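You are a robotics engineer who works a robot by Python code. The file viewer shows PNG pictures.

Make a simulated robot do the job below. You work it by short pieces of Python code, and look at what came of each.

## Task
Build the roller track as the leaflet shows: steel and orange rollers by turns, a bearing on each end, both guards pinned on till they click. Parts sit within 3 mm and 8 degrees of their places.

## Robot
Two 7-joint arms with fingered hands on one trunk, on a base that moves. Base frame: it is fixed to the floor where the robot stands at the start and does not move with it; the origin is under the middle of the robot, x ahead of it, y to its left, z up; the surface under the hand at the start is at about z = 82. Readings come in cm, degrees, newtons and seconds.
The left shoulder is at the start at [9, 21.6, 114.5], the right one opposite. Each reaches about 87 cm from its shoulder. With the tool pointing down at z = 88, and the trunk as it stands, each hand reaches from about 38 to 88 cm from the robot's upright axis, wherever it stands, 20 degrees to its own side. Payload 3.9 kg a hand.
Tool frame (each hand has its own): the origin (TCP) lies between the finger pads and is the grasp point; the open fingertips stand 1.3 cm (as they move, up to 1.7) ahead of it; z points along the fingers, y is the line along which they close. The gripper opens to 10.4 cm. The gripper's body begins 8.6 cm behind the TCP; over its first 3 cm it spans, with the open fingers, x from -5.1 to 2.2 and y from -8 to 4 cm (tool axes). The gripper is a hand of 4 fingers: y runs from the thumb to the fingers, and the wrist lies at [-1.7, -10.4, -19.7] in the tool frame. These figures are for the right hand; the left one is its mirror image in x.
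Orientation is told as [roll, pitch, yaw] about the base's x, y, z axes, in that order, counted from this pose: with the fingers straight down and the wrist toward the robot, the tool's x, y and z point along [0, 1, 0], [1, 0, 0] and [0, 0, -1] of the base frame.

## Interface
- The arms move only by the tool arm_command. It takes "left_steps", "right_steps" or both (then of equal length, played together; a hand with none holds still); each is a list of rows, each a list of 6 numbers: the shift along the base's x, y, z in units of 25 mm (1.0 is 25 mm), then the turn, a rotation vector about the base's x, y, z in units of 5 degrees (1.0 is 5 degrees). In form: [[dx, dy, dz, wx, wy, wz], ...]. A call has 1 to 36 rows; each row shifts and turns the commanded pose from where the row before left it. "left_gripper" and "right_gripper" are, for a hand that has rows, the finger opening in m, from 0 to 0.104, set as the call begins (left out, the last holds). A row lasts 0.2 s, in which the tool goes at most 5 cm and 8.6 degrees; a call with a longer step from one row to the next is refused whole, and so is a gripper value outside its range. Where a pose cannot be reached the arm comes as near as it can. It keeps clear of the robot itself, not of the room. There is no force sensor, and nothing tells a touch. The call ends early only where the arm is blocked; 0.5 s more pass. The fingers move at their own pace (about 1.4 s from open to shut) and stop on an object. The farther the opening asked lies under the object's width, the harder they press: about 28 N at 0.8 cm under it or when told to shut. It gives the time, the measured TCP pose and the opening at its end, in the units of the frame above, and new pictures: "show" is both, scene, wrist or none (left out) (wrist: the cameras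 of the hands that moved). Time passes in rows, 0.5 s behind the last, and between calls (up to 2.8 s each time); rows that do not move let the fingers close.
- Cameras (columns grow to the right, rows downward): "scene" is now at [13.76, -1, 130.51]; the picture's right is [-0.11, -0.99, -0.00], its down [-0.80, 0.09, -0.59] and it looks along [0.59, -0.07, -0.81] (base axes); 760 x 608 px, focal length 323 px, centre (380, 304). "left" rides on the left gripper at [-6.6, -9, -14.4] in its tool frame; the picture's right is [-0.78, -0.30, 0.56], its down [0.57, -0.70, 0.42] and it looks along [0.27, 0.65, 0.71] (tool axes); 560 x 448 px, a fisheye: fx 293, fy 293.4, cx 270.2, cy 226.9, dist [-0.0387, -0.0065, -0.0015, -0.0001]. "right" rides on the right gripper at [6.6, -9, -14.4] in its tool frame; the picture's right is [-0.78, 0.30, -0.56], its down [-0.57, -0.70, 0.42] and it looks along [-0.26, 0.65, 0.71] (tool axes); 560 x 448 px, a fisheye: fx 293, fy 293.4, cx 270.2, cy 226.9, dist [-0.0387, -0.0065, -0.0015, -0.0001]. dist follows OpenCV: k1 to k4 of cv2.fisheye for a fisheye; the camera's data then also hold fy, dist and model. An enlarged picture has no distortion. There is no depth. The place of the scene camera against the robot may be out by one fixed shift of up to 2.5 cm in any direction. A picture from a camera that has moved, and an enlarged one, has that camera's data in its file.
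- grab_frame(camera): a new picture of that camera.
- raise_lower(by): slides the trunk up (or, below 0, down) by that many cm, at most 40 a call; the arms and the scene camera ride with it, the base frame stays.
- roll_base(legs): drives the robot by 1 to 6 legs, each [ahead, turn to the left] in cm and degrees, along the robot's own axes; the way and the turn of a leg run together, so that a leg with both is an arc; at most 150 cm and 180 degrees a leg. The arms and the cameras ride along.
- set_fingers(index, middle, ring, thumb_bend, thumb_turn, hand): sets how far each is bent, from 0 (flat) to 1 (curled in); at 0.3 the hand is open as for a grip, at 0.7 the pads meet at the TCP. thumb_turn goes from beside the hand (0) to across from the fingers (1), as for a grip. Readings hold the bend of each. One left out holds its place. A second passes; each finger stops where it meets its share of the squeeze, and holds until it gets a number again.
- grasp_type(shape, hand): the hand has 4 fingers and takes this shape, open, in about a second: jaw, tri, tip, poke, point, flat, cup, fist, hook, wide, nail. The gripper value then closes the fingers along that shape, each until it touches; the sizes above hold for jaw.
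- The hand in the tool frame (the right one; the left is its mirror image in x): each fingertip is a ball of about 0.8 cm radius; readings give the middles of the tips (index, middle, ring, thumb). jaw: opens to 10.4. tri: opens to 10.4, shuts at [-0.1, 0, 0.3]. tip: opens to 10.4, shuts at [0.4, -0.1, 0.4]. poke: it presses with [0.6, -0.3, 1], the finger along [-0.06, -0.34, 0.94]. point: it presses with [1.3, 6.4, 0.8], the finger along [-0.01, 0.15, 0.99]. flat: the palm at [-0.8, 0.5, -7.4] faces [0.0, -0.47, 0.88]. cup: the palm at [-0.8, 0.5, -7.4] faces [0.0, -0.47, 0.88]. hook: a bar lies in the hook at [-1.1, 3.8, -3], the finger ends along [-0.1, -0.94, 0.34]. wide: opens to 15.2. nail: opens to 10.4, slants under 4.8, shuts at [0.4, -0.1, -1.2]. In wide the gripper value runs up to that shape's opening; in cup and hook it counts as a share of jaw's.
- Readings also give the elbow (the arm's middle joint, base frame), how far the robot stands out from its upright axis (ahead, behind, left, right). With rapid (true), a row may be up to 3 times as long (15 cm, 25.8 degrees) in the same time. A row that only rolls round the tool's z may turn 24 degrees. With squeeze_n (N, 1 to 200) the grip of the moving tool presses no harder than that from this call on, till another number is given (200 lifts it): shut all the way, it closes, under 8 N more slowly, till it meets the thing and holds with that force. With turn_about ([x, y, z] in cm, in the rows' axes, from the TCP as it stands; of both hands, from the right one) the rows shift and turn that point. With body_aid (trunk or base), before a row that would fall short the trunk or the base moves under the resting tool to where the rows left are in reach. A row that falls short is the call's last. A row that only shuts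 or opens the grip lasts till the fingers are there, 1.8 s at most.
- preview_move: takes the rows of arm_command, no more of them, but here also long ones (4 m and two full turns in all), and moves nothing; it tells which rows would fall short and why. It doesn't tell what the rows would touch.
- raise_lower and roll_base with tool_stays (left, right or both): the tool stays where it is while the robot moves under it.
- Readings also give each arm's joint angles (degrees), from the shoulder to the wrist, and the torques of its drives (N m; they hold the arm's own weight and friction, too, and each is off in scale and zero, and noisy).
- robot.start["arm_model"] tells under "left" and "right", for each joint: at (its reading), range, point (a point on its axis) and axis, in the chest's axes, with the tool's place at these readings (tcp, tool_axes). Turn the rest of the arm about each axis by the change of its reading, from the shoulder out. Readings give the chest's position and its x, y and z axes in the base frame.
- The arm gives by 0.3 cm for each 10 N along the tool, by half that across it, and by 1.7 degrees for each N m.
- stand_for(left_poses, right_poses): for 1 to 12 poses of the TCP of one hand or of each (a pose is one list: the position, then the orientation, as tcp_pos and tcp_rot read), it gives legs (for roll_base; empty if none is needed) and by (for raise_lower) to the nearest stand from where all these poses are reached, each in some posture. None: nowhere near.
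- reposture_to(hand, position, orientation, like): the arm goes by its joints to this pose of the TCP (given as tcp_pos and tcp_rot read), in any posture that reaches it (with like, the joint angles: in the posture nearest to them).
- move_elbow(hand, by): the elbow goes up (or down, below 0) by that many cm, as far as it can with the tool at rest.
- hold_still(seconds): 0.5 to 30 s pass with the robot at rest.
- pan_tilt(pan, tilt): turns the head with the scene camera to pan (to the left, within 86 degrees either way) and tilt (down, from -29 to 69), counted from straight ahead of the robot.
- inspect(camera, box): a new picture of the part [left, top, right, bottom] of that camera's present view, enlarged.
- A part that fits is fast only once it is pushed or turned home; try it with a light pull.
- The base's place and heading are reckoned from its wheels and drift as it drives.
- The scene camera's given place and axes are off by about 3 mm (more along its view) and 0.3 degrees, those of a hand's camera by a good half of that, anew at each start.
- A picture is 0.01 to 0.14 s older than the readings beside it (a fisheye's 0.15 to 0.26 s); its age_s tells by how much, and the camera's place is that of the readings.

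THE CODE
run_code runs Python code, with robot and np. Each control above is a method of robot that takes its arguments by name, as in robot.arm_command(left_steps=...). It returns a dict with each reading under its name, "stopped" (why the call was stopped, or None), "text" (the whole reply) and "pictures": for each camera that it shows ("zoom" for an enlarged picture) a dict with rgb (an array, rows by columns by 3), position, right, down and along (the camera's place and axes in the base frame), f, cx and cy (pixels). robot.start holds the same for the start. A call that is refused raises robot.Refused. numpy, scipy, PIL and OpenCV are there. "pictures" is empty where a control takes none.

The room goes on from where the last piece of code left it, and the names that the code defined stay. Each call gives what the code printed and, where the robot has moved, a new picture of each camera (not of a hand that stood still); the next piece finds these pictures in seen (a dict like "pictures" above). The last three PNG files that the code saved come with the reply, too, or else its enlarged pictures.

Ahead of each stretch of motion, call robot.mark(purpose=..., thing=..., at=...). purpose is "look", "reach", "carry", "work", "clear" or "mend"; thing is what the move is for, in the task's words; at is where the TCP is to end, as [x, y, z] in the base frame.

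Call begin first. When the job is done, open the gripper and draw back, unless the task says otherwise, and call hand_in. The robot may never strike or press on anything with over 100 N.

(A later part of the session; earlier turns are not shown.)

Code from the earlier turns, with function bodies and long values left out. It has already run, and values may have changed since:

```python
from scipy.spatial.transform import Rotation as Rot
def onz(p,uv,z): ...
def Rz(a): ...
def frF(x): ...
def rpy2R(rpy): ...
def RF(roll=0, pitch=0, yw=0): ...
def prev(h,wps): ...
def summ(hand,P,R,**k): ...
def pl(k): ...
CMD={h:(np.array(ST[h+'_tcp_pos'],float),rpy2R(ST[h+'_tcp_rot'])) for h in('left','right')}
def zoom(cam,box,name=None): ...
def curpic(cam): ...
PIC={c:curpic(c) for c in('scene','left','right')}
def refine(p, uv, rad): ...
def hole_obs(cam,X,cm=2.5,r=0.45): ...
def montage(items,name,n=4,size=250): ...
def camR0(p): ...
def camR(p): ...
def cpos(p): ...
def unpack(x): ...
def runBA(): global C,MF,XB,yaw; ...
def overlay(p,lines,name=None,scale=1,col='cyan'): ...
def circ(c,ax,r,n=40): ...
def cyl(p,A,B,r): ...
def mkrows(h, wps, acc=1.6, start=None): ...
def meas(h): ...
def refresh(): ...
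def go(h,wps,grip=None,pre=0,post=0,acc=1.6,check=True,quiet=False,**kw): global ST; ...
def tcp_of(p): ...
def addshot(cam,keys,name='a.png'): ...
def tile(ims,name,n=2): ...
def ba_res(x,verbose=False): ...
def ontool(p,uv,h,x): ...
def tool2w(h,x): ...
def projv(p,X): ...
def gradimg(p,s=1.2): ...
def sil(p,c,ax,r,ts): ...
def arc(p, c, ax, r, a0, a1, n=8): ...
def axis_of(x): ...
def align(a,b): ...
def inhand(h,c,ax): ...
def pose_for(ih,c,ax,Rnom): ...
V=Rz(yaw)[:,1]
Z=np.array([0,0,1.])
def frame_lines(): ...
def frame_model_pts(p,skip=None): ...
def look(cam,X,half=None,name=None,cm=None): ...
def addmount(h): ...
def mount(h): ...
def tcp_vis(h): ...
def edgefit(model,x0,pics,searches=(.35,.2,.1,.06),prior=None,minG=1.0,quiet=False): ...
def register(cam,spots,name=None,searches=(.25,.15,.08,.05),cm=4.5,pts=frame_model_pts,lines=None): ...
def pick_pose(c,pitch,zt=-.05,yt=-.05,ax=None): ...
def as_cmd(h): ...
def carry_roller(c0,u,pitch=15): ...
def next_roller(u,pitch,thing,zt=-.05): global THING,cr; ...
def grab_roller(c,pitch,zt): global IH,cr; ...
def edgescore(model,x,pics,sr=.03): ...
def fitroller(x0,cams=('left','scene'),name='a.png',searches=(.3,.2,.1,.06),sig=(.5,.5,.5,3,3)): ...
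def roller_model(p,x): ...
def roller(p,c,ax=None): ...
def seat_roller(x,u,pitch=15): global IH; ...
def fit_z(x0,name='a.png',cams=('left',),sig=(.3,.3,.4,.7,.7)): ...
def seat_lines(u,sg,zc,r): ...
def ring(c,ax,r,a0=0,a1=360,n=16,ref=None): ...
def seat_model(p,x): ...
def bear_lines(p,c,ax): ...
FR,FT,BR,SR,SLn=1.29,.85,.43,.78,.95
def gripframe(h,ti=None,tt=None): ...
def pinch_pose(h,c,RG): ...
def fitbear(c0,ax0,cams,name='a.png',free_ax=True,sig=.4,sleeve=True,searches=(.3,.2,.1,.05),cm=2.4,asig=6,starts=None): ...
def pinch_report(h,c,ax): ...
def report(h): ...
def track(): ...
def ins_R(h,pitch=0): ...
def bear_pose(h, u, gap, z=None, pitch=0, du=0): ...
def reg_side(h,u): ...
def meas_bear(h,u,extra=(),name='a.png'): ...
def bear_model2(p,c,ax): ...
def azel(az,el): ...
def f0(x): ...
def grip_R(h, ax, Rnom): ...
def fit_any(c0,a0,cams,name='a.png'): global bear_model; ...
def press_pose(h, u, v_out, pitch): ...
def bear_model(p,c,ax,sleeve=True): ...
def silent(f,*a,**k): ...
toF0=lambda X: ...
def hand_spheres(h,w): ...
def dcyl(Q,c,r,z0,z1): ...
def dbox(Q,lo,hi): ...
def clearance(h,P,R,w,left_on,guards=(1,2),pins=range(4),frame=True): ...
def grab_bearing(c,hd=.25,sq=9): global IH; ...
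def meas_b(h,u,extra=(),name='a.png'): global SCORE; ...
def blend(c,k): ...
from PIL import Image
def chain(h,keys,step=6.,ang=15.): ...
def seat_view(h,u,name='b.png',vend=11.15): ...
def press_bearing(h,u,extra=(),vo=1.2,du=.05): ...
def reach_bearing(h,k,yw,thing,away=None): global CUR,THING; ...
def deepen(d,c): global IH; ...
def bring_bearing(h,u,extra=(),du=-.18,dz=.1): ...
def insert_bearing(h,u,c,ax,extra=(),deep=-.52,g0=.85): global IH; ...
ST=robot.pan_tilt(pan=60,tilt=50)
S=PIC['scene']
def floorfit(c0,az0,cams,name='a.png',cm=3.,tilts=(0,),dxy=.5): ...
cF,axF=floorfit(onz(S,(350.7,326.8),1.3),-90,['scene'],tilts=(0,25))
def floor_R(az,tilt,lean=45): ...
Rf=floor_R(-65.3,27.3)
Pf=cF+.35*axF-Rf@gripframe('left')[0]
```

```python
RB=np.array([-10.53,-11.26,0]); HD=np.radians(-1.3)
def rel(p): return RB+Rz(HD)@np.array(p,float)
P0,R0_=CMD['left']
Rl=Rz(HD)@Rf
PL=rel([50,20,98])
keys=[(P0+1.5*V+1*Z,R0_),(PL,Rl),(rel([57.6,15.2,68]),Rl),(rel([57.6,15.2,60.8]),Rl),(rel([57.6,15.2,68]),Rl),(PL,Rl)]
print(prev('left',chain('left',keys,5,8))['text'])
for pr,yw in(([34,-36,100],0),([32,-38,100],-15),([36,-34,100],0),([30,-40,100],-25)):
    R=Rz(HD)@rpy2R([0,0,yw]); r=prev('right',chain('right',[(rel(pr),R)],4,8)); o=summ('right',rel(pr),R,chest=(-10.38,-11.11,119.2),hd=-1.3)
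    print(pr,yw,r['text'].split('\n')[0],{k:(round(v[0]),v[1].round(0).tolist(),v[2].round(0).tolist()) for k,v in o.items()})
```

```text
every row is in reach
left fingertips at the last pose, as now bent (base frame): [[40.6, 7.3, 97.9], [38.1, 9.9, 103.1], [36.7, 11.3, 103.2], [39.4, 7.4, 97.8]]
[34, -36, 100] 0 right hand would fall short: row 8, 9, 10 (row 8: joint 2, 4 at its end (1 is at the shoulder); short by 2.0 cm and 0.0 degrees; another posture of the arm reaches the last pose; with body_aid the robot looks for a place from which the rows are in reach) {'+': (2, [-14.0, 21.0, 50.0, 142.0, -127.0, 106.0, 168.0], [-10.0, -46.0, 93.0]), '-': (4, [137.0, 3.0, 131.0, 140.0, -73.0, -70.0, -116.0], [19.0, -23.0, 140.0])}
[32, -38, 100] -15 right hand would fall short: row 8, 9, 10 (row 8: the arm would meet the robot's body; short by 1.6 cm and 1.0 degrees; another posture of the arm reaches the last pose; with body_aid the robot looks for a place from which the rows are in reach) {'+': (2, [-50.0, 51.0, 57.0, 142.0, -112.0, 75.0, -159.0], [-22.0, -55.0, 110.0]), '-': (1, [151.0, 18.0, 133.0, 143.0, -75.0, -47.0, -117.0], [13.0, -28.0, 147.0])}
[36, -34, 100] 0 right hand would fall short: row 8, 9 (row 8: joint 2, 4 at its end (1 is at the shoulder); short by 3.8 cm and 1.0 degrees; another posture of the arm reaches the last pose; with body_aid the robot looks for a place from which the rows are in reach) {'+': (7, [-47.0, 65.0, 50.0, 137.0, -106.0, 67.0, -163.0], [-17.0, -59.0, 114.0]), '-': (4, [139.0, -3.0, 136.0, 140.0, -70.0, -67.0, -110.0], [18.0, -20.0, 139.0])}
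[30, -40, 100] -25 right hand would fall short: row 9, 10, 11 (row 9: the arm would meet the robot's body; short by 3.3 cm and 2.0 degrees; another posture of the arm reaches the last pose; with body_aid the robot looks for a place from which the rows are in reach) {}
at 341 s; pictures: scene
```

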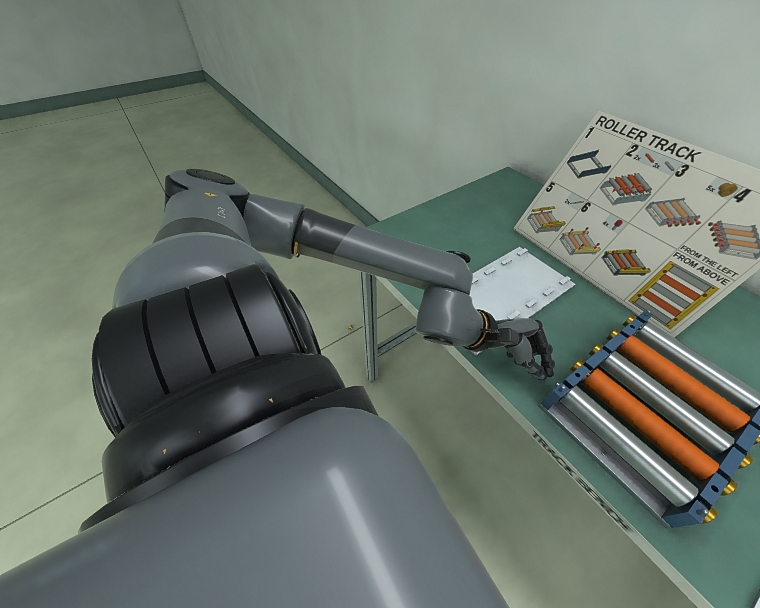

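```python
for pr,rpy in(([42,-12,98],[45,0,0]),([40,-10,98],[50,0,10]),([38,-8,98],[50,0,15]),([40,-14,97],[45,0,15]),([44,-28,98],[0,0,0]),([42,-20,97],[25,0,0]),([36,-10,98],[60,0,20])):
    R=Rz(HD)@rpy2R(rpy); r=prev('right',chain('right',[(rel(pr),R)],4,8)); o=summ('right',rel(pr),R,chest=(-10.38,-11.11,119.2),hd=-1.3)
    print(pr,rpy,r['text'].split('\n')[0][:110],{k:(round(v[0]),v[1].round(0).tolist(),v[2].round(0).tolist()) for k,v in o.items()})
```

```text
[42, -12, 98] [45, 0, 0] every row is in reach {'+': (14, [-44.0, 122.0, 26.0, 130.0, -116.0, 1.0, -86.0], [2.0, -59.0, 132.0]), '-': (15, [-41.0, 125.0, 19.0, 129.0, -97.0, -4.0, -105.0], [3.0, -58.0, 133.0])}
[40, -10, 98] [50, 0, 10] every row is in reach {'+': (16, [-13.0, 52.0, -0.0, 128.0, -95.0, 50.0, -155.0], [-8.0, -56.0, 101.0]), '-': (16, [-43.0, 131.0, 24.0, 128.0, -125.0, -14.0, -75.0], [5.0, -56.0, 134.0])}
[38, -8, 98] [50, 0, 15] every row is in reach {'+': (14, [-12.0, 52.0, -3.0, 130.0, -94.0, 52.0, -157.0], [-7.0, -56.0, 101.0]), '-': (14, [-45.0, 133.0, 26.0, 130.0, -126.0, -15.0, -75.0], [6.0, -56.0, 135.0])}
[40, -14, 97] [45, 0, 15] every row is in reach {'+': (11, [-5.0, 104.0, -29.0, 133.0, -19.0, 13.0, 145.0], [-2.0, -62.0, 124.0]), '-': (13, [-33.0, 134.0, 12.0, 127.0, -138.0, -19.0, -65.0], [4.0, -55.0, 137.0])}
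[44, -28, 98] [0, 0, 0] every row is in reach {'+': (16, [-40.0, 104.0, 36.0, 128.0, -107.0, 49.0, -134.0], [-4.0, -62.0, 127.0]), '-': (0, [2.0, 13.0, 2.0, 144.0, 12.0, -108.0, 9.0], [-0.0, -40.0, 91.0])}
[42, -20, 97] [25, 0, 0] right hand would fall short: row 7 (row 7: joint 1, 4 at its end (1 is at the shoulder); short by 1.9 cm and 2 {'+': (13, [-25.0, 88.0, 15.0, 131.0, -101.0, 40.0, -136.0], [-7.0, -62.0, 119.0]), '-': (2, [-13.0, 145.0, -4.0, 133.0, -117.0, -2.0, -80.0], [2.0, -51.0, 142.0])}
[36, -10, 98] [60, 0, 20] every row is in reach {'+': (12, [-13.0, 90.0, -25.0, 132.0, -23.0, 22.0, 146.0], [-5.0, -63.0, 118.0]), '-': (15, [-49.0, 132.0, 22.0, 125.0, -132.0, -31.0, -71.0], [6.0, -56.0, 134.0])}
at 341 s; pictures: scene
```

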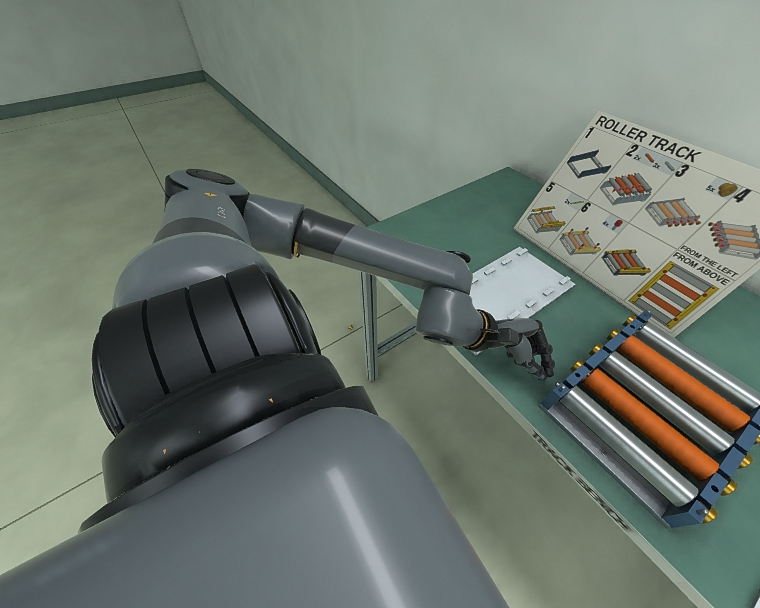

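```python
def go2(wl,wr,gl=None,gr=None,post=0,acc=1.3,pre=0,**kw):
    global ST
    rl,pl=mkrows('left',wl,acc); rr,pr_=mkrows('right',wr,acc); n=max(len(rl),len(rr))+post
    f=lambda rows:[[0.]*6]*pre+[[float(x) for x in r] for r in rows]+[[0.]*6]*(n-len(rows))
    a=dict(left_steps=f(rl),right_steps=f(rr)); assert n+pre<=36,n
    t=robot.preview_move(**a)['text']
    if 'fall short' in t: print(t); raise RuntimeError('preview')
    if gl is not None: a['left_gripper']=gl/100
    if gr is not None: a['right_gripper']=gr/100
    ST=robot.arm_command(**a,**kw); CMD['left']=pl[-1]; CMD['right']=pr_[-1]
    if ST['stopped'] or 'short' in ST['text']: print(ST['text'])
    report('left'); report('right')
P0,R0_=CMD['left']
robot.mark(purpose='mend',thing='fallen bearing',at=PL.tolist())
go2([(P0+1.5*V+2*Z,R0_,1.5,1.5),(rel([50,20,97]),Rl,3.5)],[(rel([41,-10,98]),Rz(HD)@rpy2R([50,0,10]),4.2)],gl=3.55,gr=.3)
print(ST['stands out'],ST['left_elbow'],ST['right_elbow'])
```

```text
left F [-8.87 15.29 97.  ] err [-0.16  0.15  0.  ] [ 0.08 -0.04 -0.04] w 3.17 stop None t 344.4 chest 119.25 29.5
  q [29.1, 74.0, -25.3, 129.0, -133.5, 84.7, -84.1] tq [7.13, 6.98, 6.8, 0.24, -0.11, -0.35, 0.03] tips [-0.91, 2.34, 0.47] [-0.02, -2.69, 0.16]
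right F [-20.52 -13.8   98.16] err [-0.04  0.08  0.16] [ 0.11 -0.09 -0.3 ] w 0.16 stop None t 344.4 chest 119.25 29.5
  q [12.7, 100.2, -47.8, 143.2, 15.5, -2.8, 115.4] tq [9.13, 6.6, 5.22, 2.64, -0.7, 0.79, -0.04] tips [0.69, 0.84, 0.35] [-0.06, -1.07, 0.32]
[54.3, 23.5, 56.1, 58.3] [9.22, 37.29, 113.82] [-0.95, -62.11, 122.84]
at 344 s; pictures: scene, right, left
```

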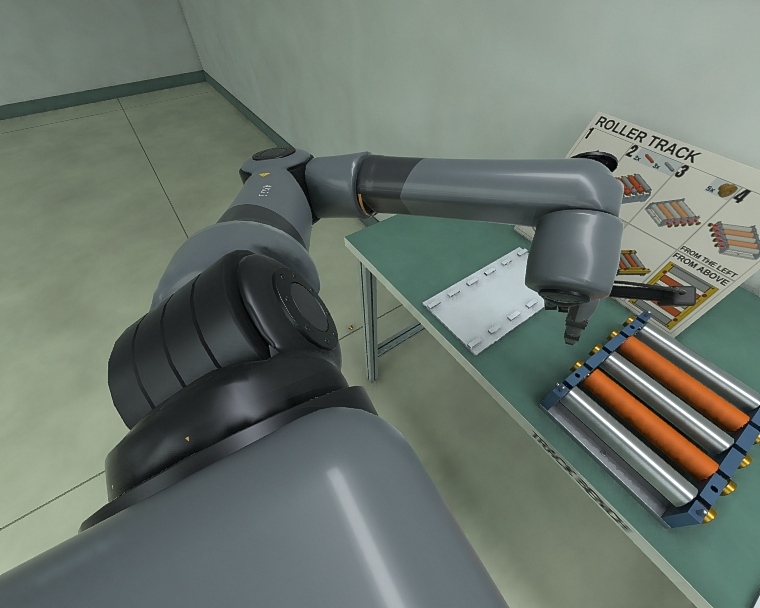

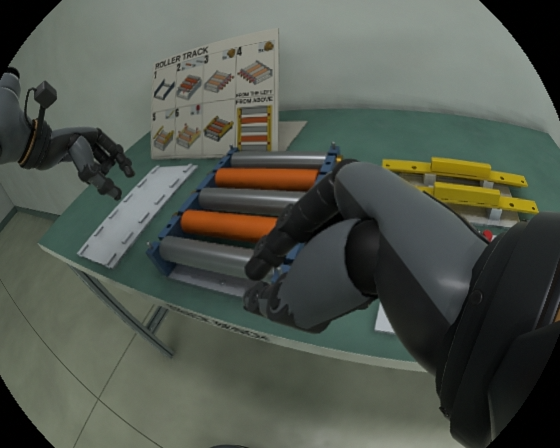

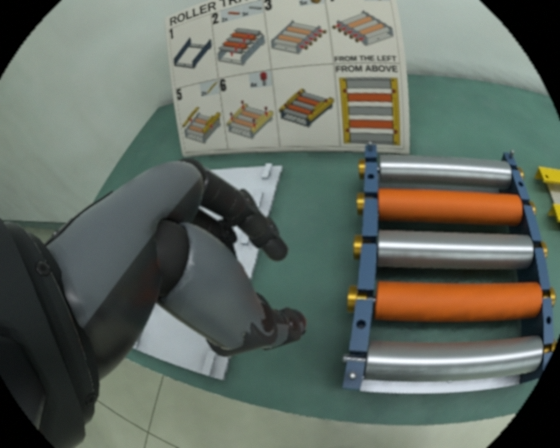

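```python
print(onz(S,(345,238),82.1))
robot.mark(purpose='mend',thing='fallen bearing',at=[26,96,97])
ST=robot.pan_tilt(pan=0,tilt=55)
ST=robot.roll_base(legs=[[0,100.1],[88.3,0],[0,-98.8]])
print(ST['text']); refresh()
```

```text
[27.08 60.36 82.1 ]
time: 359.1
left_tcp_pos: [25.49, 98.7, 97.12]
left_tcp_rot: [-17.7, 1.8, 38.4]
left_gripper_width: 3.17
left_shape: tip
left_bend: [0.57, 0.93, 0.95, 0.59, 1.0]
left_fingertips: [[-0.91, 2.34, 0.47], [1.11, -0.32, -4.59], [3.07, -0.66, -5.39], [-0.02, -2.69, 0.16]]
left_joint angles: [29.2, 73.9, -25.4, 128.9, -133.5, 84.7, -84.1]
left_joint torques: [6.95, 7.42, 7.25, 0.09, 0.02, -0.35, 0.07]
left_elbow: [-6.06, 127.06, 113.81]
right_tcp_pos: [17.09, 68.58, 97.99]
right_tcp_rot: [50.0, -0.1, 10.9]
right_gripper_width: 0.16
right_shape: tip
right_bend: [0.69, 0.93, 0.95, 0.7, 1.0]
right_fingertips: [[0.69, 0.84, 0.35], [-1.13, -0.33, -4.63], [-3.07, -0.73, -5.3], [-0.06, -1.07, 0.32]]
right_joint angles: [13.1, 100.4, -48.1, 143.2, 16.0, -2.6, 115.0]
right_joint torques: [9.46, 6.16, 5.25, 3.32, -0.78, 0.58, -0.08]
right_elbow: [-12.27, 27.48, 122.98]
trunk travel left (down, up): [-64.5, 29.5]
robot x, y, heading: [-23.64, 78.16, 1.1]
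stands out: [54.3, 24.0, 56.1, 58.4]
chest position: [-23.83, 78.09, 119.31]
chest axes: [[0.9998, 0.0176, -0.0001], [-0.0176, 0.9998, 0.0002], [0.0001, -0.0002, 1.0]]
head pan, tilt: [0.1, 55.1]
at 359 s; pictures: scene, right, left
```

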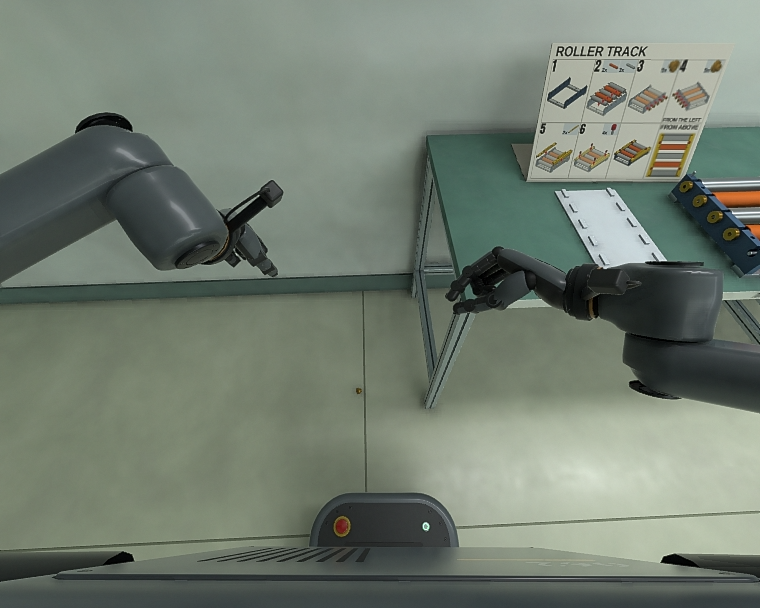

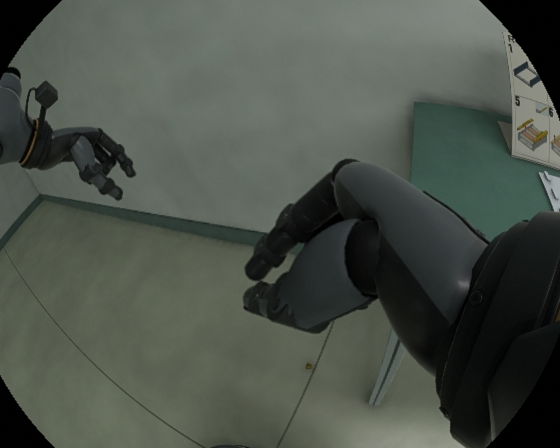

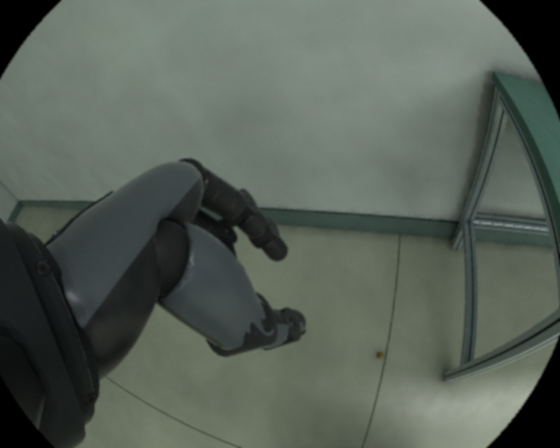

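```python
S=PIC['scene']
print('table edge',onz(S,(530,302),82.1),onz(S,(740,293),82.1),'left side',onz(S,(455,262),82.1),onz(S,(427,136),82.1),'leg',onz(S,(430,407),0))
P,R=meas('right'); Sx=hand_spheres('right',.3); Q=np.array([P+R@s[:3] for s in Sx]); i=(Q[:,0]+Sx[:,3]).argmax(); print('right hand max x',(Q[:,0]+Sx[:,3]).max(),Q[i])
print('wrist',P+R@np.array([-1.7,-10.4,-19.7]))
zoom('scene',[400,230,600,390],'b.png')
cF,axF=floorfit(onz(S,(358.5,391),1.3),-65,['scene'],tilts=(27,))
```

```text
table edge [28.67 49.71 82.1 ] [31.79  6.02 82.1 ] left side [39.24 63.67 82.1 ] [92.49 66.61 82.1 ] leg [32.54 59.49  0.  ]
right hand max x 21.680636265043475 [ 20.58  61.01 100.48]
wrist [  9.92  50.72 109.33]
[59, 59, 59, 59, 59, 59, 59, 58] face [38.18 90.17  1.53] az -67.1 tilt 25.0
at 359 s; pictures: b.png, a.png
```

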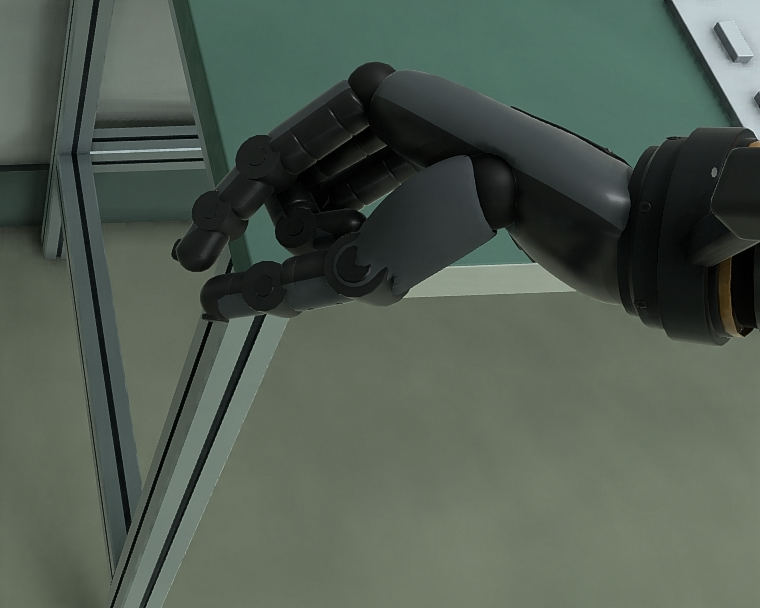

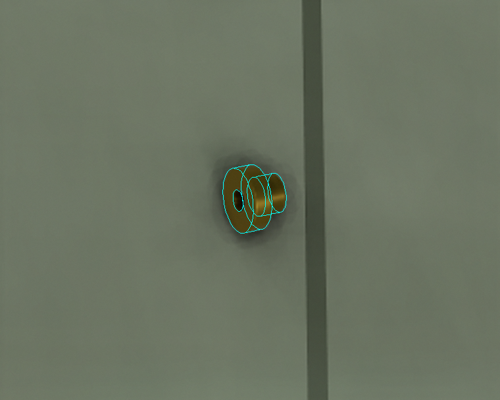

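```python
robot.mark(purpose='mend',thing='fallen bearing',at=[25.5,98.7,36])
ST=robot.raise_lower(by=-40); print(ST['stopped'],ST['chest position'])
if not ST['stopped']:
    ST=robot.raise_lower(by=-21); print(ST['text'])
refresh()
```

```text
None [-23.75, 78.13, 79.27]
time: 368.5
left_tcp_pos: [25.52, 98.8, 36.11]
left_tcp_rot: [-17.7, 1.7, 38.6]
left_gripper_width: 3.17
left_shape: tip
left_bend: [0.57, 0.93, 0.95, 0.59, 1.0]
left_fingertips: [[-0.91, 2.34, 0.47], [1.11, -0.32, -4.59], [3.07, -0.66, -5.39], [-0.02, -2.69, 0.16]]
left_joint angles: [29.3, 73.7, -25.5, 128.9, -133.7, 84.8, -84.1]
left_joint torques: [7.2, 6.3, 7.03, -0.26, -0.11, -0.44, 0.05]
left_elbow: [-6.3, 127.07, 52.75]
right_tcp_pos: [17.11, 68.52, 37.14]
right_tcp_rot: [50.0, -0.1, 11.0]
right_gripper_width: 0.16
right_shape: tip
right_bend: [0.69, 0.93, 0.95, 0.7, 1.0]
right_fingertips: [[0.69, 0.84, 0.35], [-1.13, -0.33, -4.63], [-3.07, -0.73, -5.3], [-0.06, -1.07, 0.32]]
right_joint angles: [11.6, 100.2, -46.4, 143.7, 19.9, -3.2, 111.1]
right_joint torques: [8.05, 6.37, 5.41, 2.94, -1.01, 0.7, -0.09]
right_elbow: [-12.44, 27.43, 61.85]
trunk travel left (down, up): [-3.5, 90.5]
robot x, y, heading: [-23.64, 78.16, 1.2]
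stands out: [54.3, 24.0, 56.1, 58.3]
chest position: [-23.68, 78.0, 58.42]
chest axes: [[0.9998, 0.0188, -0.0002], [-0.0188, 0.9998, 0.0], [0.0002, 0.0, 1.0]]
head pan, tilt: [0.1, 55.1]
at 368 s; pictures: scene, right, left
```

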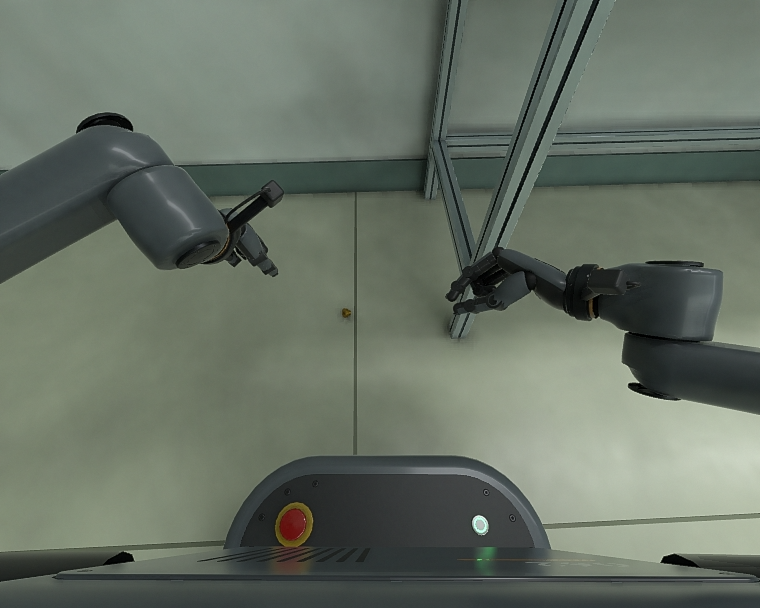

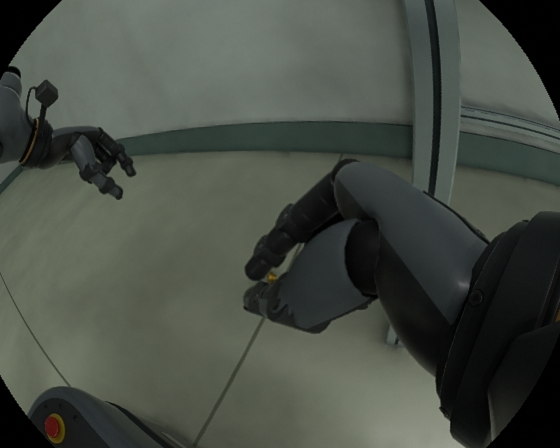

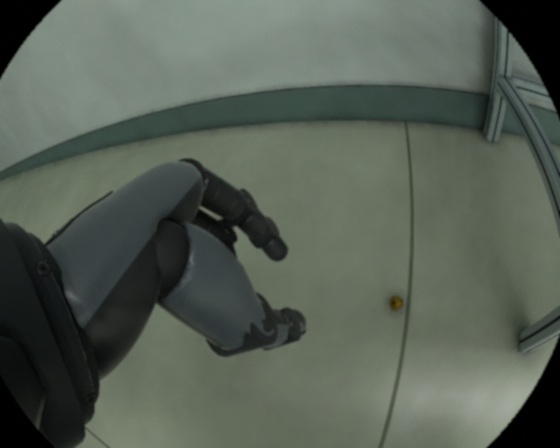

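```python
for h in('left','right'): CMD[h]=meas(h)
c1,a1=floorfit(onz(PIC['scene'],(346.5,313),1.3),-67,['scene'],tilts=(27,),name='a.png')
c2,a2=floorfit(onz(PIC['left'],(396,302),1.3),-67,['left'],tilts=(27,),name='b.png')
cF=(c1+c2)/2; azF=np.degrees(np.arctan2(a1[1]+a2[1],a1[0]+a2[0])); t=np.radians(28)
axF=np.array([np.cos(np.radians(azF))*np.cos(t),np.sin(np.radians(azF))*np.cos(t),-np.sin(t)])
Rf=floor_R(azF,28); Pf=cF+.38*axF-Rf@gripframe('left')[0]
Sx=hand_spheres('left',3.55); Q=np.array([Pf+Rf@s[:3] for s in Sx]); d=Q[:,2]-Sx[:,3]; print(azF,Pf,d.min(),d.argmin(),np.sort(d)[:8])
print(prev('left',chain('left',[(Pf+8*Z,Rf),(Pf,Rf)],5,8))['text'])
```

```text
[60, 60, 60, 60, 60, 59, 59, 35] face [38.08 90.18  1.53] az -66.4 tilt 26.6
[56, 56, 56, 56, 56, 56, 56, 55] face [38.07 90.16  1.54] az -65.9 tilt 28.0
-66.15187629106161 [37.97 90.32  1.57] 0.20824651265491956 18 [0.21 0.27 0.33 0.39 0.45 0.51 0.51 0.6 ]
every row is in reach
left fingertips at the last pose, as now bent (base frame): [[40.4, 90.9, 1.2], [36.3, 92.2, 5.5], [34.8, 93.6, 5.8], [35.8, 88.7, 1.3]]
at 368 s; pictures: scene, a.png, b.png
```

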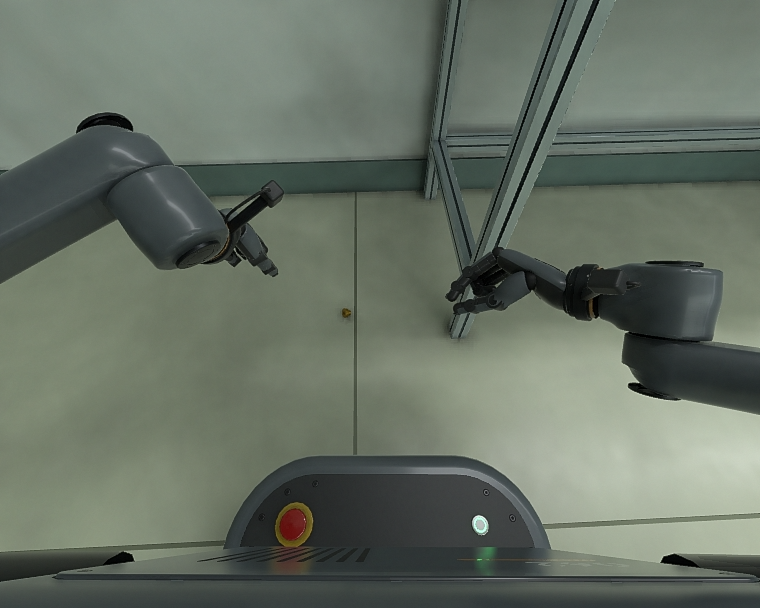

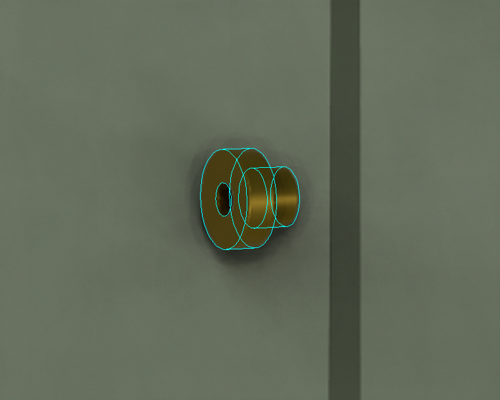

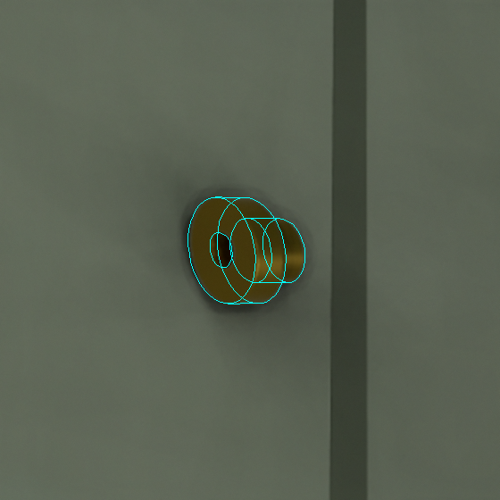

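```python
robot.mark(purpose='mend',thing='fallen bearing',at=Pf.tolist())
go('left',[(Pf+8*Z,Rf,4.3,3.5),(Pf+2.0*Z,Rf,2.0)],grip=3.9,post=2,acc=1.3)
refresh(); addmount('left'); as_cmd('left')
c,ax=fitbear(cF,axF,['left'],sig=.3,asig=4); print(c,ax,c-cF)
```

```text
left F [-4.83 97.8   3.57] err [-0.08  0.02  0.  ] [-0.07  0.05 -0.31] w 3.56 stop None t 371.6 chest 58.2 90.5
  q [49.5, 31.8, -76.1, 63.2, -158.1, 48.6, -68.4] tq [11.45, 3.1, 6.17, 1.45, -0.04, -0.3, 0.02] tips [-0.87, 2.6, 0.41] [0.05, -2.81, 0.28]
score [56, 56, 56, 56, 56, 56, 56] face [-4.49 97.68  1.35] axis [0.31, -0.837, -0.452]
[38.24 90.23  1.35] [ 0.37 -0.81 -0.45] [ 0.16  0.06 -0.19]
at 372 s; pictures: scene, left, a.png
```

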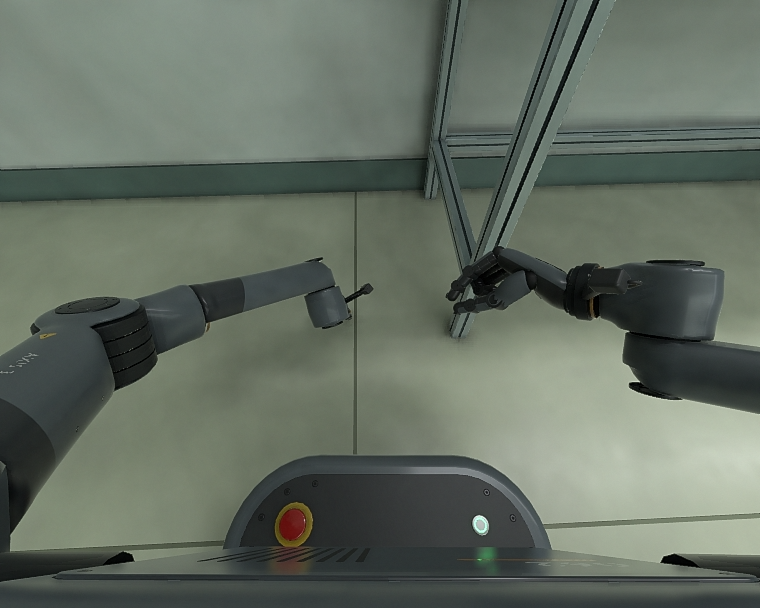

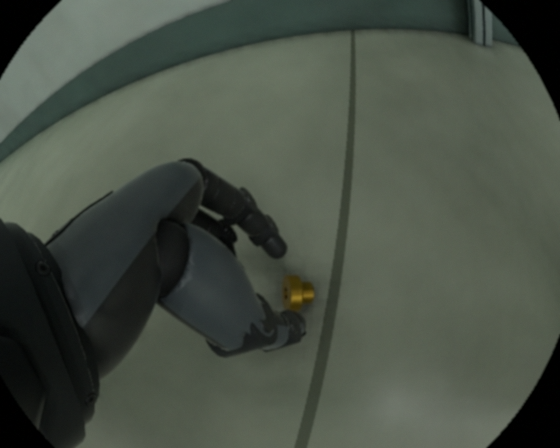

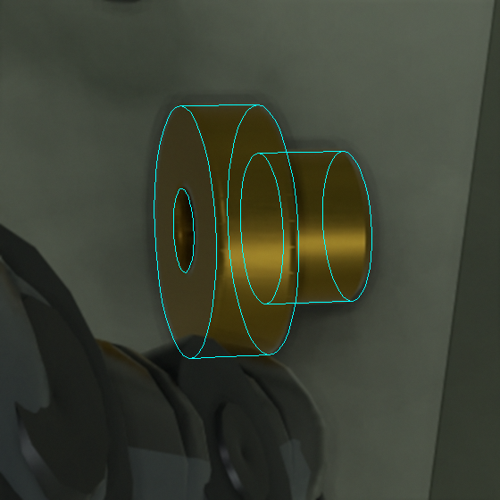

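```python
cam=cpos(PIC['left']); d=(c-cam)/np.linalg.norm(c-cam); cg=c+d*((1.45-c[2])/d[2]); print(cg)
Pf=cg+.38*axF-Rf@gripframe('left')[0]
go('left',[(Pf,Rf,.8)],acc=.8,post=2)
refresh(); as_cmd('left'); c,ax=fitbear(cg,axF,['left'],sig=.3,asig=4); print(c,ax); pinch_report('left',c,ax)
P,R=CMD['left']; m,G=gripframe('left'); print('mid in grip axes (along axis, pinch, third)',[(P+R@m-c)@v for v in(ax,R@G[:,1],np.cross(ax,R@G[:,1]))])
```

```text
[38.2  90.19  1.45]
left F [-4.83 97.86  1.35] err [-0.21  0.06 -0.13] [-0.18  0.22 -0.21] w 3.56 stop None t 372.9 chest 58.25 90.5
  q [51.8, 28.1, -82.2, 56.2, -156.4, 44.3, -64.8] tq [12.3, 3.76, 5.74, 1.04, -0.07, -0.08, 0.0] tips [-0.87, 2.6, 0.41] [0.05, -2.81, 0.28]
score [60, 60, 60, 60, 60, 60, 60] face [-4.5  97.64  1.54] axis [0.307, -0.836, -0.455]
[38.23 90.19  1.54] [ 0.37 -0.81 -0.45]
depth of tips 0.28 0.52 mid off (F) [ 0.09 -0.31 -0.27] axis in tool [-0.7  -0.18  0.69] face in tool [-0.21  0.01  0.01]
mid in grip axes (along axis, pinch, third) [np.float64(0.41089035640670707), np.float64(-0.021086706929419552), np.float64(-0.08970261352153316)]
at 373 s; pictures: scene, left, a.png
```

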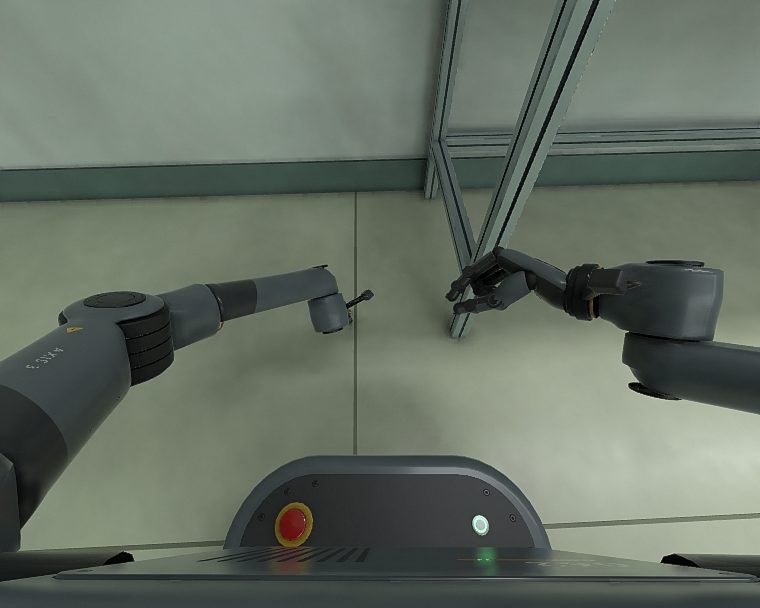

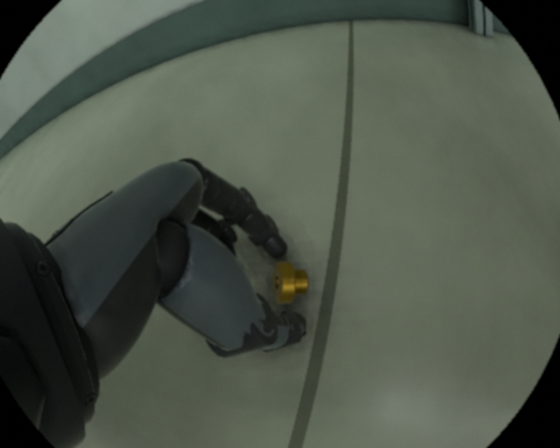

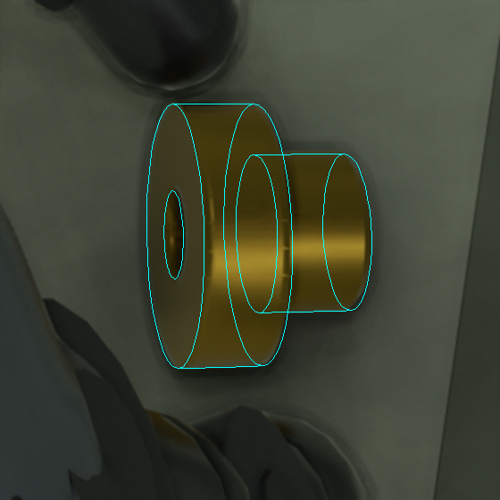

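```python
go('left',[],grip=0,post=4,squeeze_n=9)
refresh(); as_cmd('left'); c,ax=fitbear(c,ax,['left'],sig=.3,asig=6); pinch_report('left',c,ax); IH=inhand('left',c,ax)
P,R=CMD['left']; print('mid in grip axes',[round(float((P+R@m-c)@v),2) for v in(ax,R@G[:,1],np.cross(ax,R@G[:,1]))])
```

```text
left F [-4.82 97.87  1.38] err [-0.2   0.07 -0.1 ] [-0.18  0.22 -0.21] w 1.63 stop None t 374.9 chest 58.25 90.5
  q [51.8, 28.1, -82.1, 56.3, -156.4, 44.3, -64.9] tq [12.08, 3.7, 5.58, 0.58, -0.1, -0.13, 0.05] tips [-0.75, 1.43, 0.46] [0.07, -2.04, 0.26]
score [50, 50, 50, 50, 50, 49, 28] face [-4.7  97.66  1.49] axis [0.253, -0.85, -0.461]
depth of tips 0.4 0.51 mid off (F) [ 0.29 -0.33 -0.21] axis in tool [-0.68 -0.23  0.7 ] face in tool [-0.07 -0.14  0.02]
mid in grip axes [0.46, 0.16, -0.0]
at 375 s; pictures: scene, left, a.png
```

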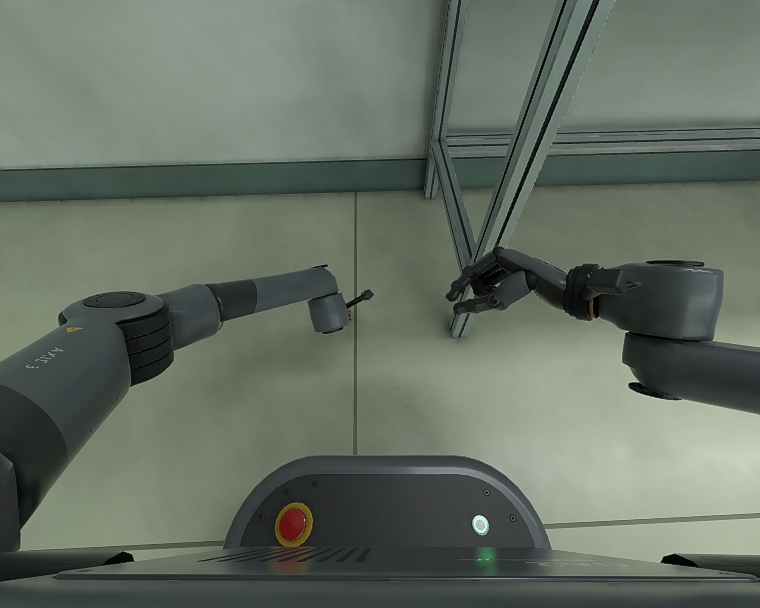

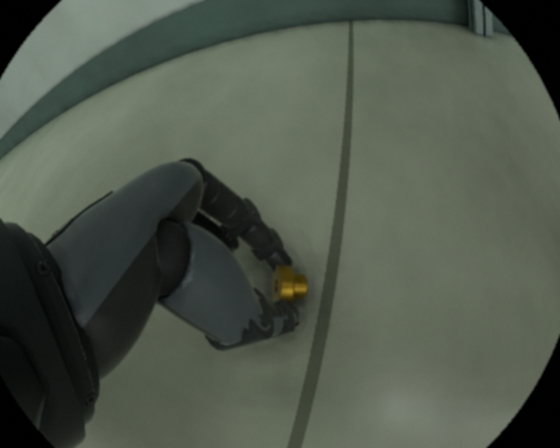

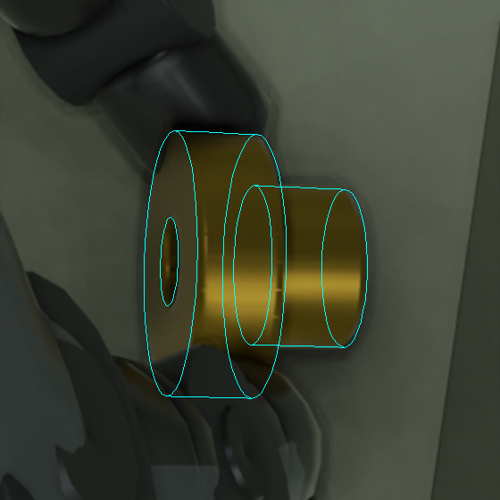

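```python
P0,R0_=CMD['left']
robot.mark(purpose='mend',thing='fallen bearing',at=[25.5,98.7,36])
go('left',[(P0+3*Z,R0_,.8)],acc=.6,post=3)
refresh(); as_cmd('left'); P,R=CMD['left']; c,ax=fitbear(P+R@IH[0],R@IH[1],['left'],sig=.3,asig=8); pinch_report('left',c,ax); IH=inhand('left',c,ax)
print('mid in grip axes',[round(float((P+R@m-c)@v),2) for v in(ax,R@G[:,1],np.cross(ax,R@G[:,1]))])
```

```text
left F [-4.75 97.82  4.32] err [-0.13  0.02 -0.16] [-0.18  0.22 -0.21] w 1.63 stop None t 376.6 chest 58.25 90.5
  q [53.7, 32.7, -82.0, 64.0, -154.4, 48.2, -65.0] tq [12.23, 2.94, 6.15, 0.41, -0.08, -0.14, 0.06] tips [-0.75, 1.43, 0.46] [-0.02, -2.09, 0.32]
score [51, 51, 51, 51, 51, 51, 51] face [-4.67 97.61  4.48] axis [0.287, -0.832, -0.474]
depth of tips 0.42 0.5 mid off (F) [ 0.25 -0.29 -0.21] axis in tool [-0.68 -0.19  0.71] face in tool [-0.12 -0.14  0.05]
mid in grip axes [0.41, 0.14, -0.01]
at 377 s; pictures: scene, left, a.png
```

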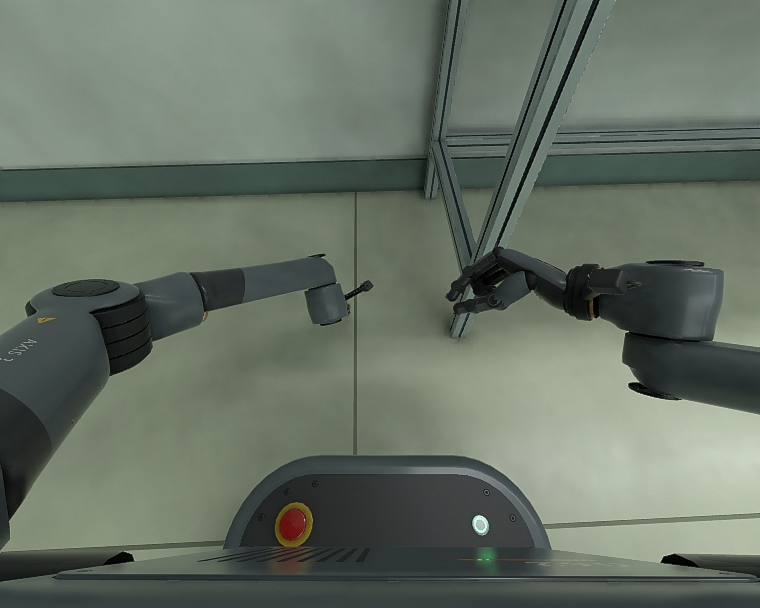

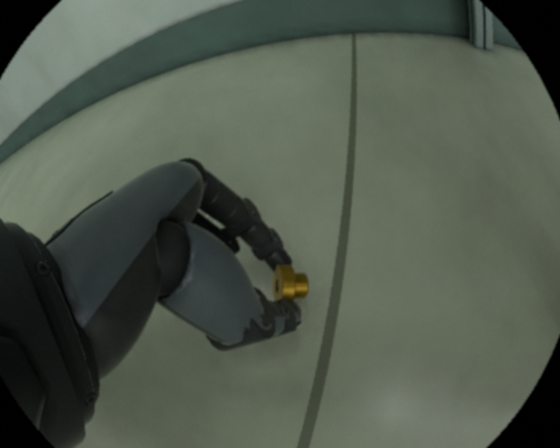

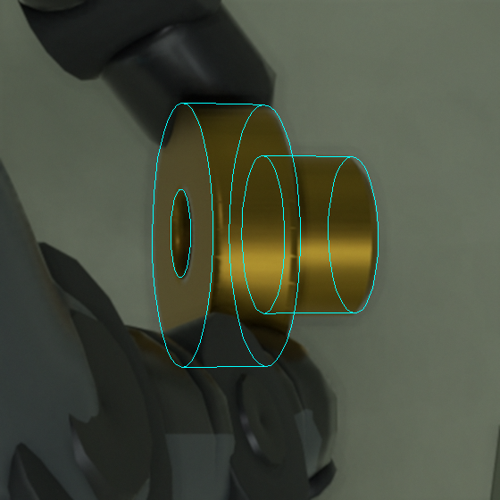

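```python
GB=[]
def gripshot(name='b.png',h='left',box=(262,245,322,325)):
    p=zoom(h,list(box)); GB.append(Image.fromarray(p['rgb']).resize((375,500))); tile(GB[-4:],name,4)
gripshot()
P0,R0_=CMD['left']
go('left',[(P0+6*Z,R0_,2.5,4),(np.array([25.5,98.7,36]),R0_,3.2)],acc=.8,post=2)
refresh(); gripshot()
```

```text
left F [-16.69 107.14  36.  ] err [-0.1   0.11  0.  ] [-0.04  0.19 -0.31] w 1.63 stop None t 380.1 chest 58.25 90.5
  q [69.0, 88.7, -70.3, 129.0, -124.3, 68.8, -72.1] tq [8.0, 4.49, 7.06, -2.92, -0.05, -0.27, 0.02] tips [-0.75, 1.43, 0.46] [-0.02, -2.09, 0.32]
at 380 s; pictures: scene, left, b.png
```

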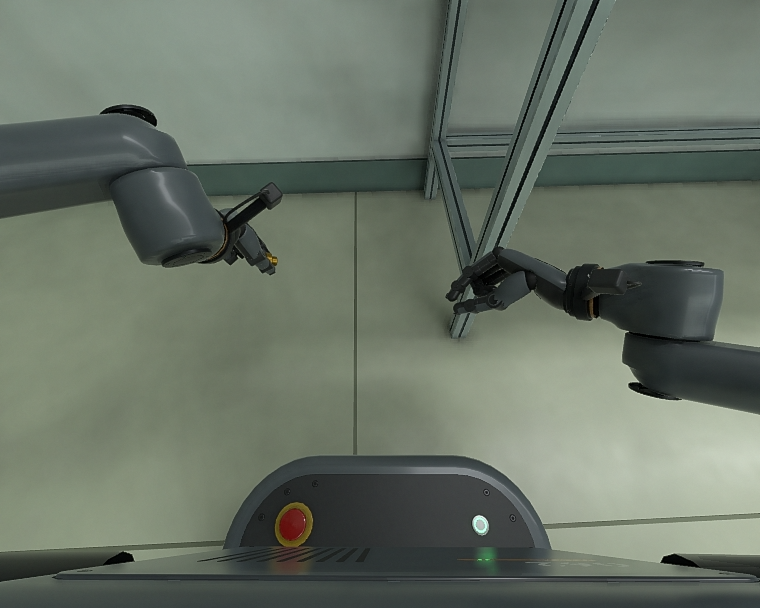

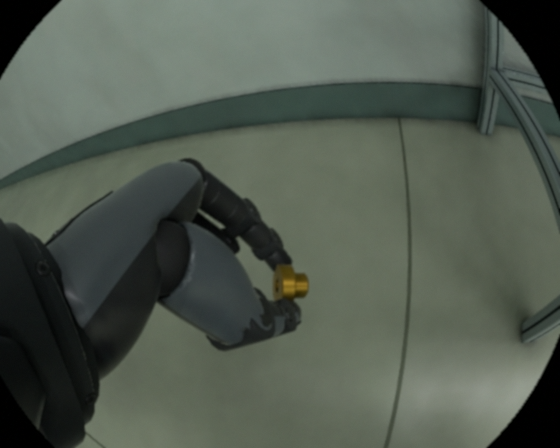

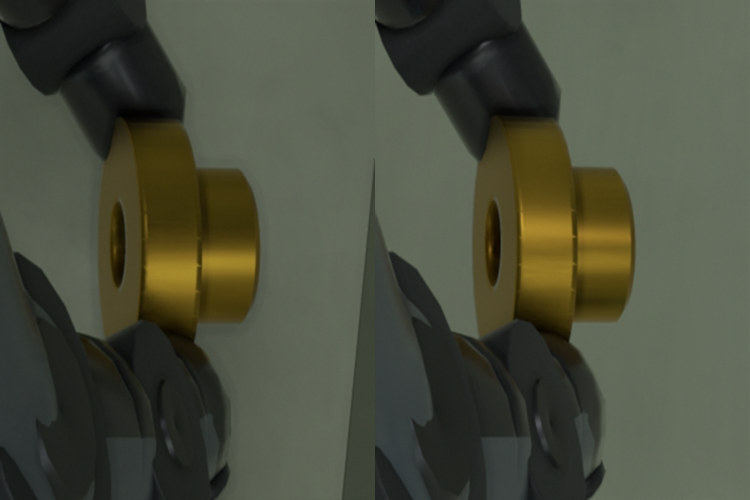

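```python
print(ST['right_tcp_pos'],ST['right_elbow'])
robot.mark(purpose='mend',thing='fallen bearing',at=[25.5,98.7,97])
ST=robot.raise_lower(by=40); print(ST['stopped'],ST['chest position'],ST['left_gripper_width'])
if not ST['stopped'] and ST['left_gripper_width']>1.2:
    ST=robot.raise_lower(by=21); print(ST['stopped'],ST['chest position'],ST['left_gripper_width'])
refresh(); gripshot()
keysF={'Lb':('left',frF([-11.2,13,86.7]),ins_R('left',-8)),
 'Rm':('right',frF([-5.6,-13,86.7]),ins_R('right',-8)),
 'Lg1':('left',frF([5.8,-31.9,86.8]),RF(0,0,0)),'LgR':('left',frF([0,-9,90.5]),RF(0,0,-90)),
 'Rg1':('right',frF([5.8,-31.9,86.8]),RF(0,0,0)),
 'Rg2':('right',frF([12.8,-31.9,86.8]),RF(0,0,0)),'RgL':('right',frF([0,9,90.5]),RF(0,0,90)),'RgR':('right',frF([0,-9,90.5]),RF(0,0,-90)),
 'Rp4':('right',frF([-1,-38.7,85.5]),RF(0,0,0)),'RpL':('right',frF([8.4,10,90.5]),RF(0,0,60)),'RpR':('right',frF([-8.4,-10,90.5]),RF(0,0,60))}
import time; t0=time.time()
for su,sv,hd in((-60,0,-5),(-58,-8,0),(-55,-12,0),(-55,-8,-5),(-53,-8,-5),(-55,-4,-10),(-52,-12,0)):
    p=frF([su,sv,0]); out={}
    for k,(h,P,R) in keysF.items():
        o=summ(h,P,R,chest=(p[0],p[1],119.2),hd=hd+4.09,n=40); out[k]='/'.join('%s%d'%(b,o[b][0]) for b in sorted(o))
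    print((su,sv,hd),out)
print(time.time()-t0)
```

```text
[17.05, 68.65, 37.05] [-12.44, 27.43, 61.85]
None [-23.89, 78.17, 98.29] 1.63
None [-23.76, 78.18, 119.29] 1.63
(-60, 0, -5) {'Lb': '+26/-19', 'Rm': '+42/-32', 'Lg1': '', 'LgR': '+56/-55', 'Rg1': '+16/-53', 'Rg2': '+10/-67', 'RgL': '+40/-40', 'RgR': '+21/-16', 'Rp4': '+10/-44', 'RpL': '+23/-32', 'RpR': '+29/-29'}
(-58, -8, 0) {'Lb': '+16/-29', 'Rm': '+24/-25', 'Lg1': '-4', 'LgR': '+55/-51', 'Rg1': '+42/-41', 'Rg2': '+23/-59', 'RgL': '+38/-41', 'RgR': '+19/-12', 'Rp4': '+29/-34', 'RpL': '+25/-31', 'RpR': '+18/-24'}
(-55, -12, 0) {'Lb': '+23/-27', 'Rm': '+14/-22', 'Lg1': '+22/-25', 'LgR': '+54/-43', 'Rg1': '+40/-37', 'Rg2': '+42/-51', 'RgL': '+35/-37', 'RgR': '+18/-9', 'Rp4': '+35/-27', 'RpL': '+24/-28', 'RpR': '+15/-21'}
(-55, -8, -5) {'Lb': '+8/-23', 'Rm': '+22/-23', 'Lg1': '+21/-24', 'LgR': '+53/-40', 'Rg1': '+47/-39', 'Rg2': '+26/-56', 'RgL': '+34/-36', 'RgR': '+19/-11', 'Rp4': '+31/-31', 'RpL': '+24/-27', 'RpR': '+17/-22'}
(-53, -8, -5) {'Lb': '+5/-20', 'Rm': '+21/-20', 'Lg1': '+23/-26', 'LgR': '+52/-36', 'Rg1': '+44/-37', 'Rg2': '+37/-51', 'RgL': '+36/-39', 'RgR': '+21/-9', 'Rp4': '+31/-27', 'RpL': '+26/-31', 'RpR': '+17/-18'}
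(-55, -4, -10) {'Lb': '+21/-18', 'Rm': '+31/-26', 'Lg1': '+19/-22', 'LgR': '+45/-38', 'Rg1': '+38/-44', 'Rg2': '+17/-62', 'RgL': '+33/-35', 'RgR': '+20/-12', 'Rp4': '+35/-37', 'RpL': '+22/-26', 'RpR': '+21/-24'}
(-52, -12, 0) {'Lb': '+20/-23', 'Rm': '+12/-17', 'Lg1': '+25/-27', 'LgR': '+50/-36', 'Rg1': '+35/-33', 'Rg2': '+47/-43', 'RgL': '+38/-41', 'RgR': '+20/-8', 'Rp4': '+30/-21', 'RpL': '+22/-34', 'RpR': '+15/-16'}
9.253173828125
at 388 s; pictures: scene, right, left, b.png
```

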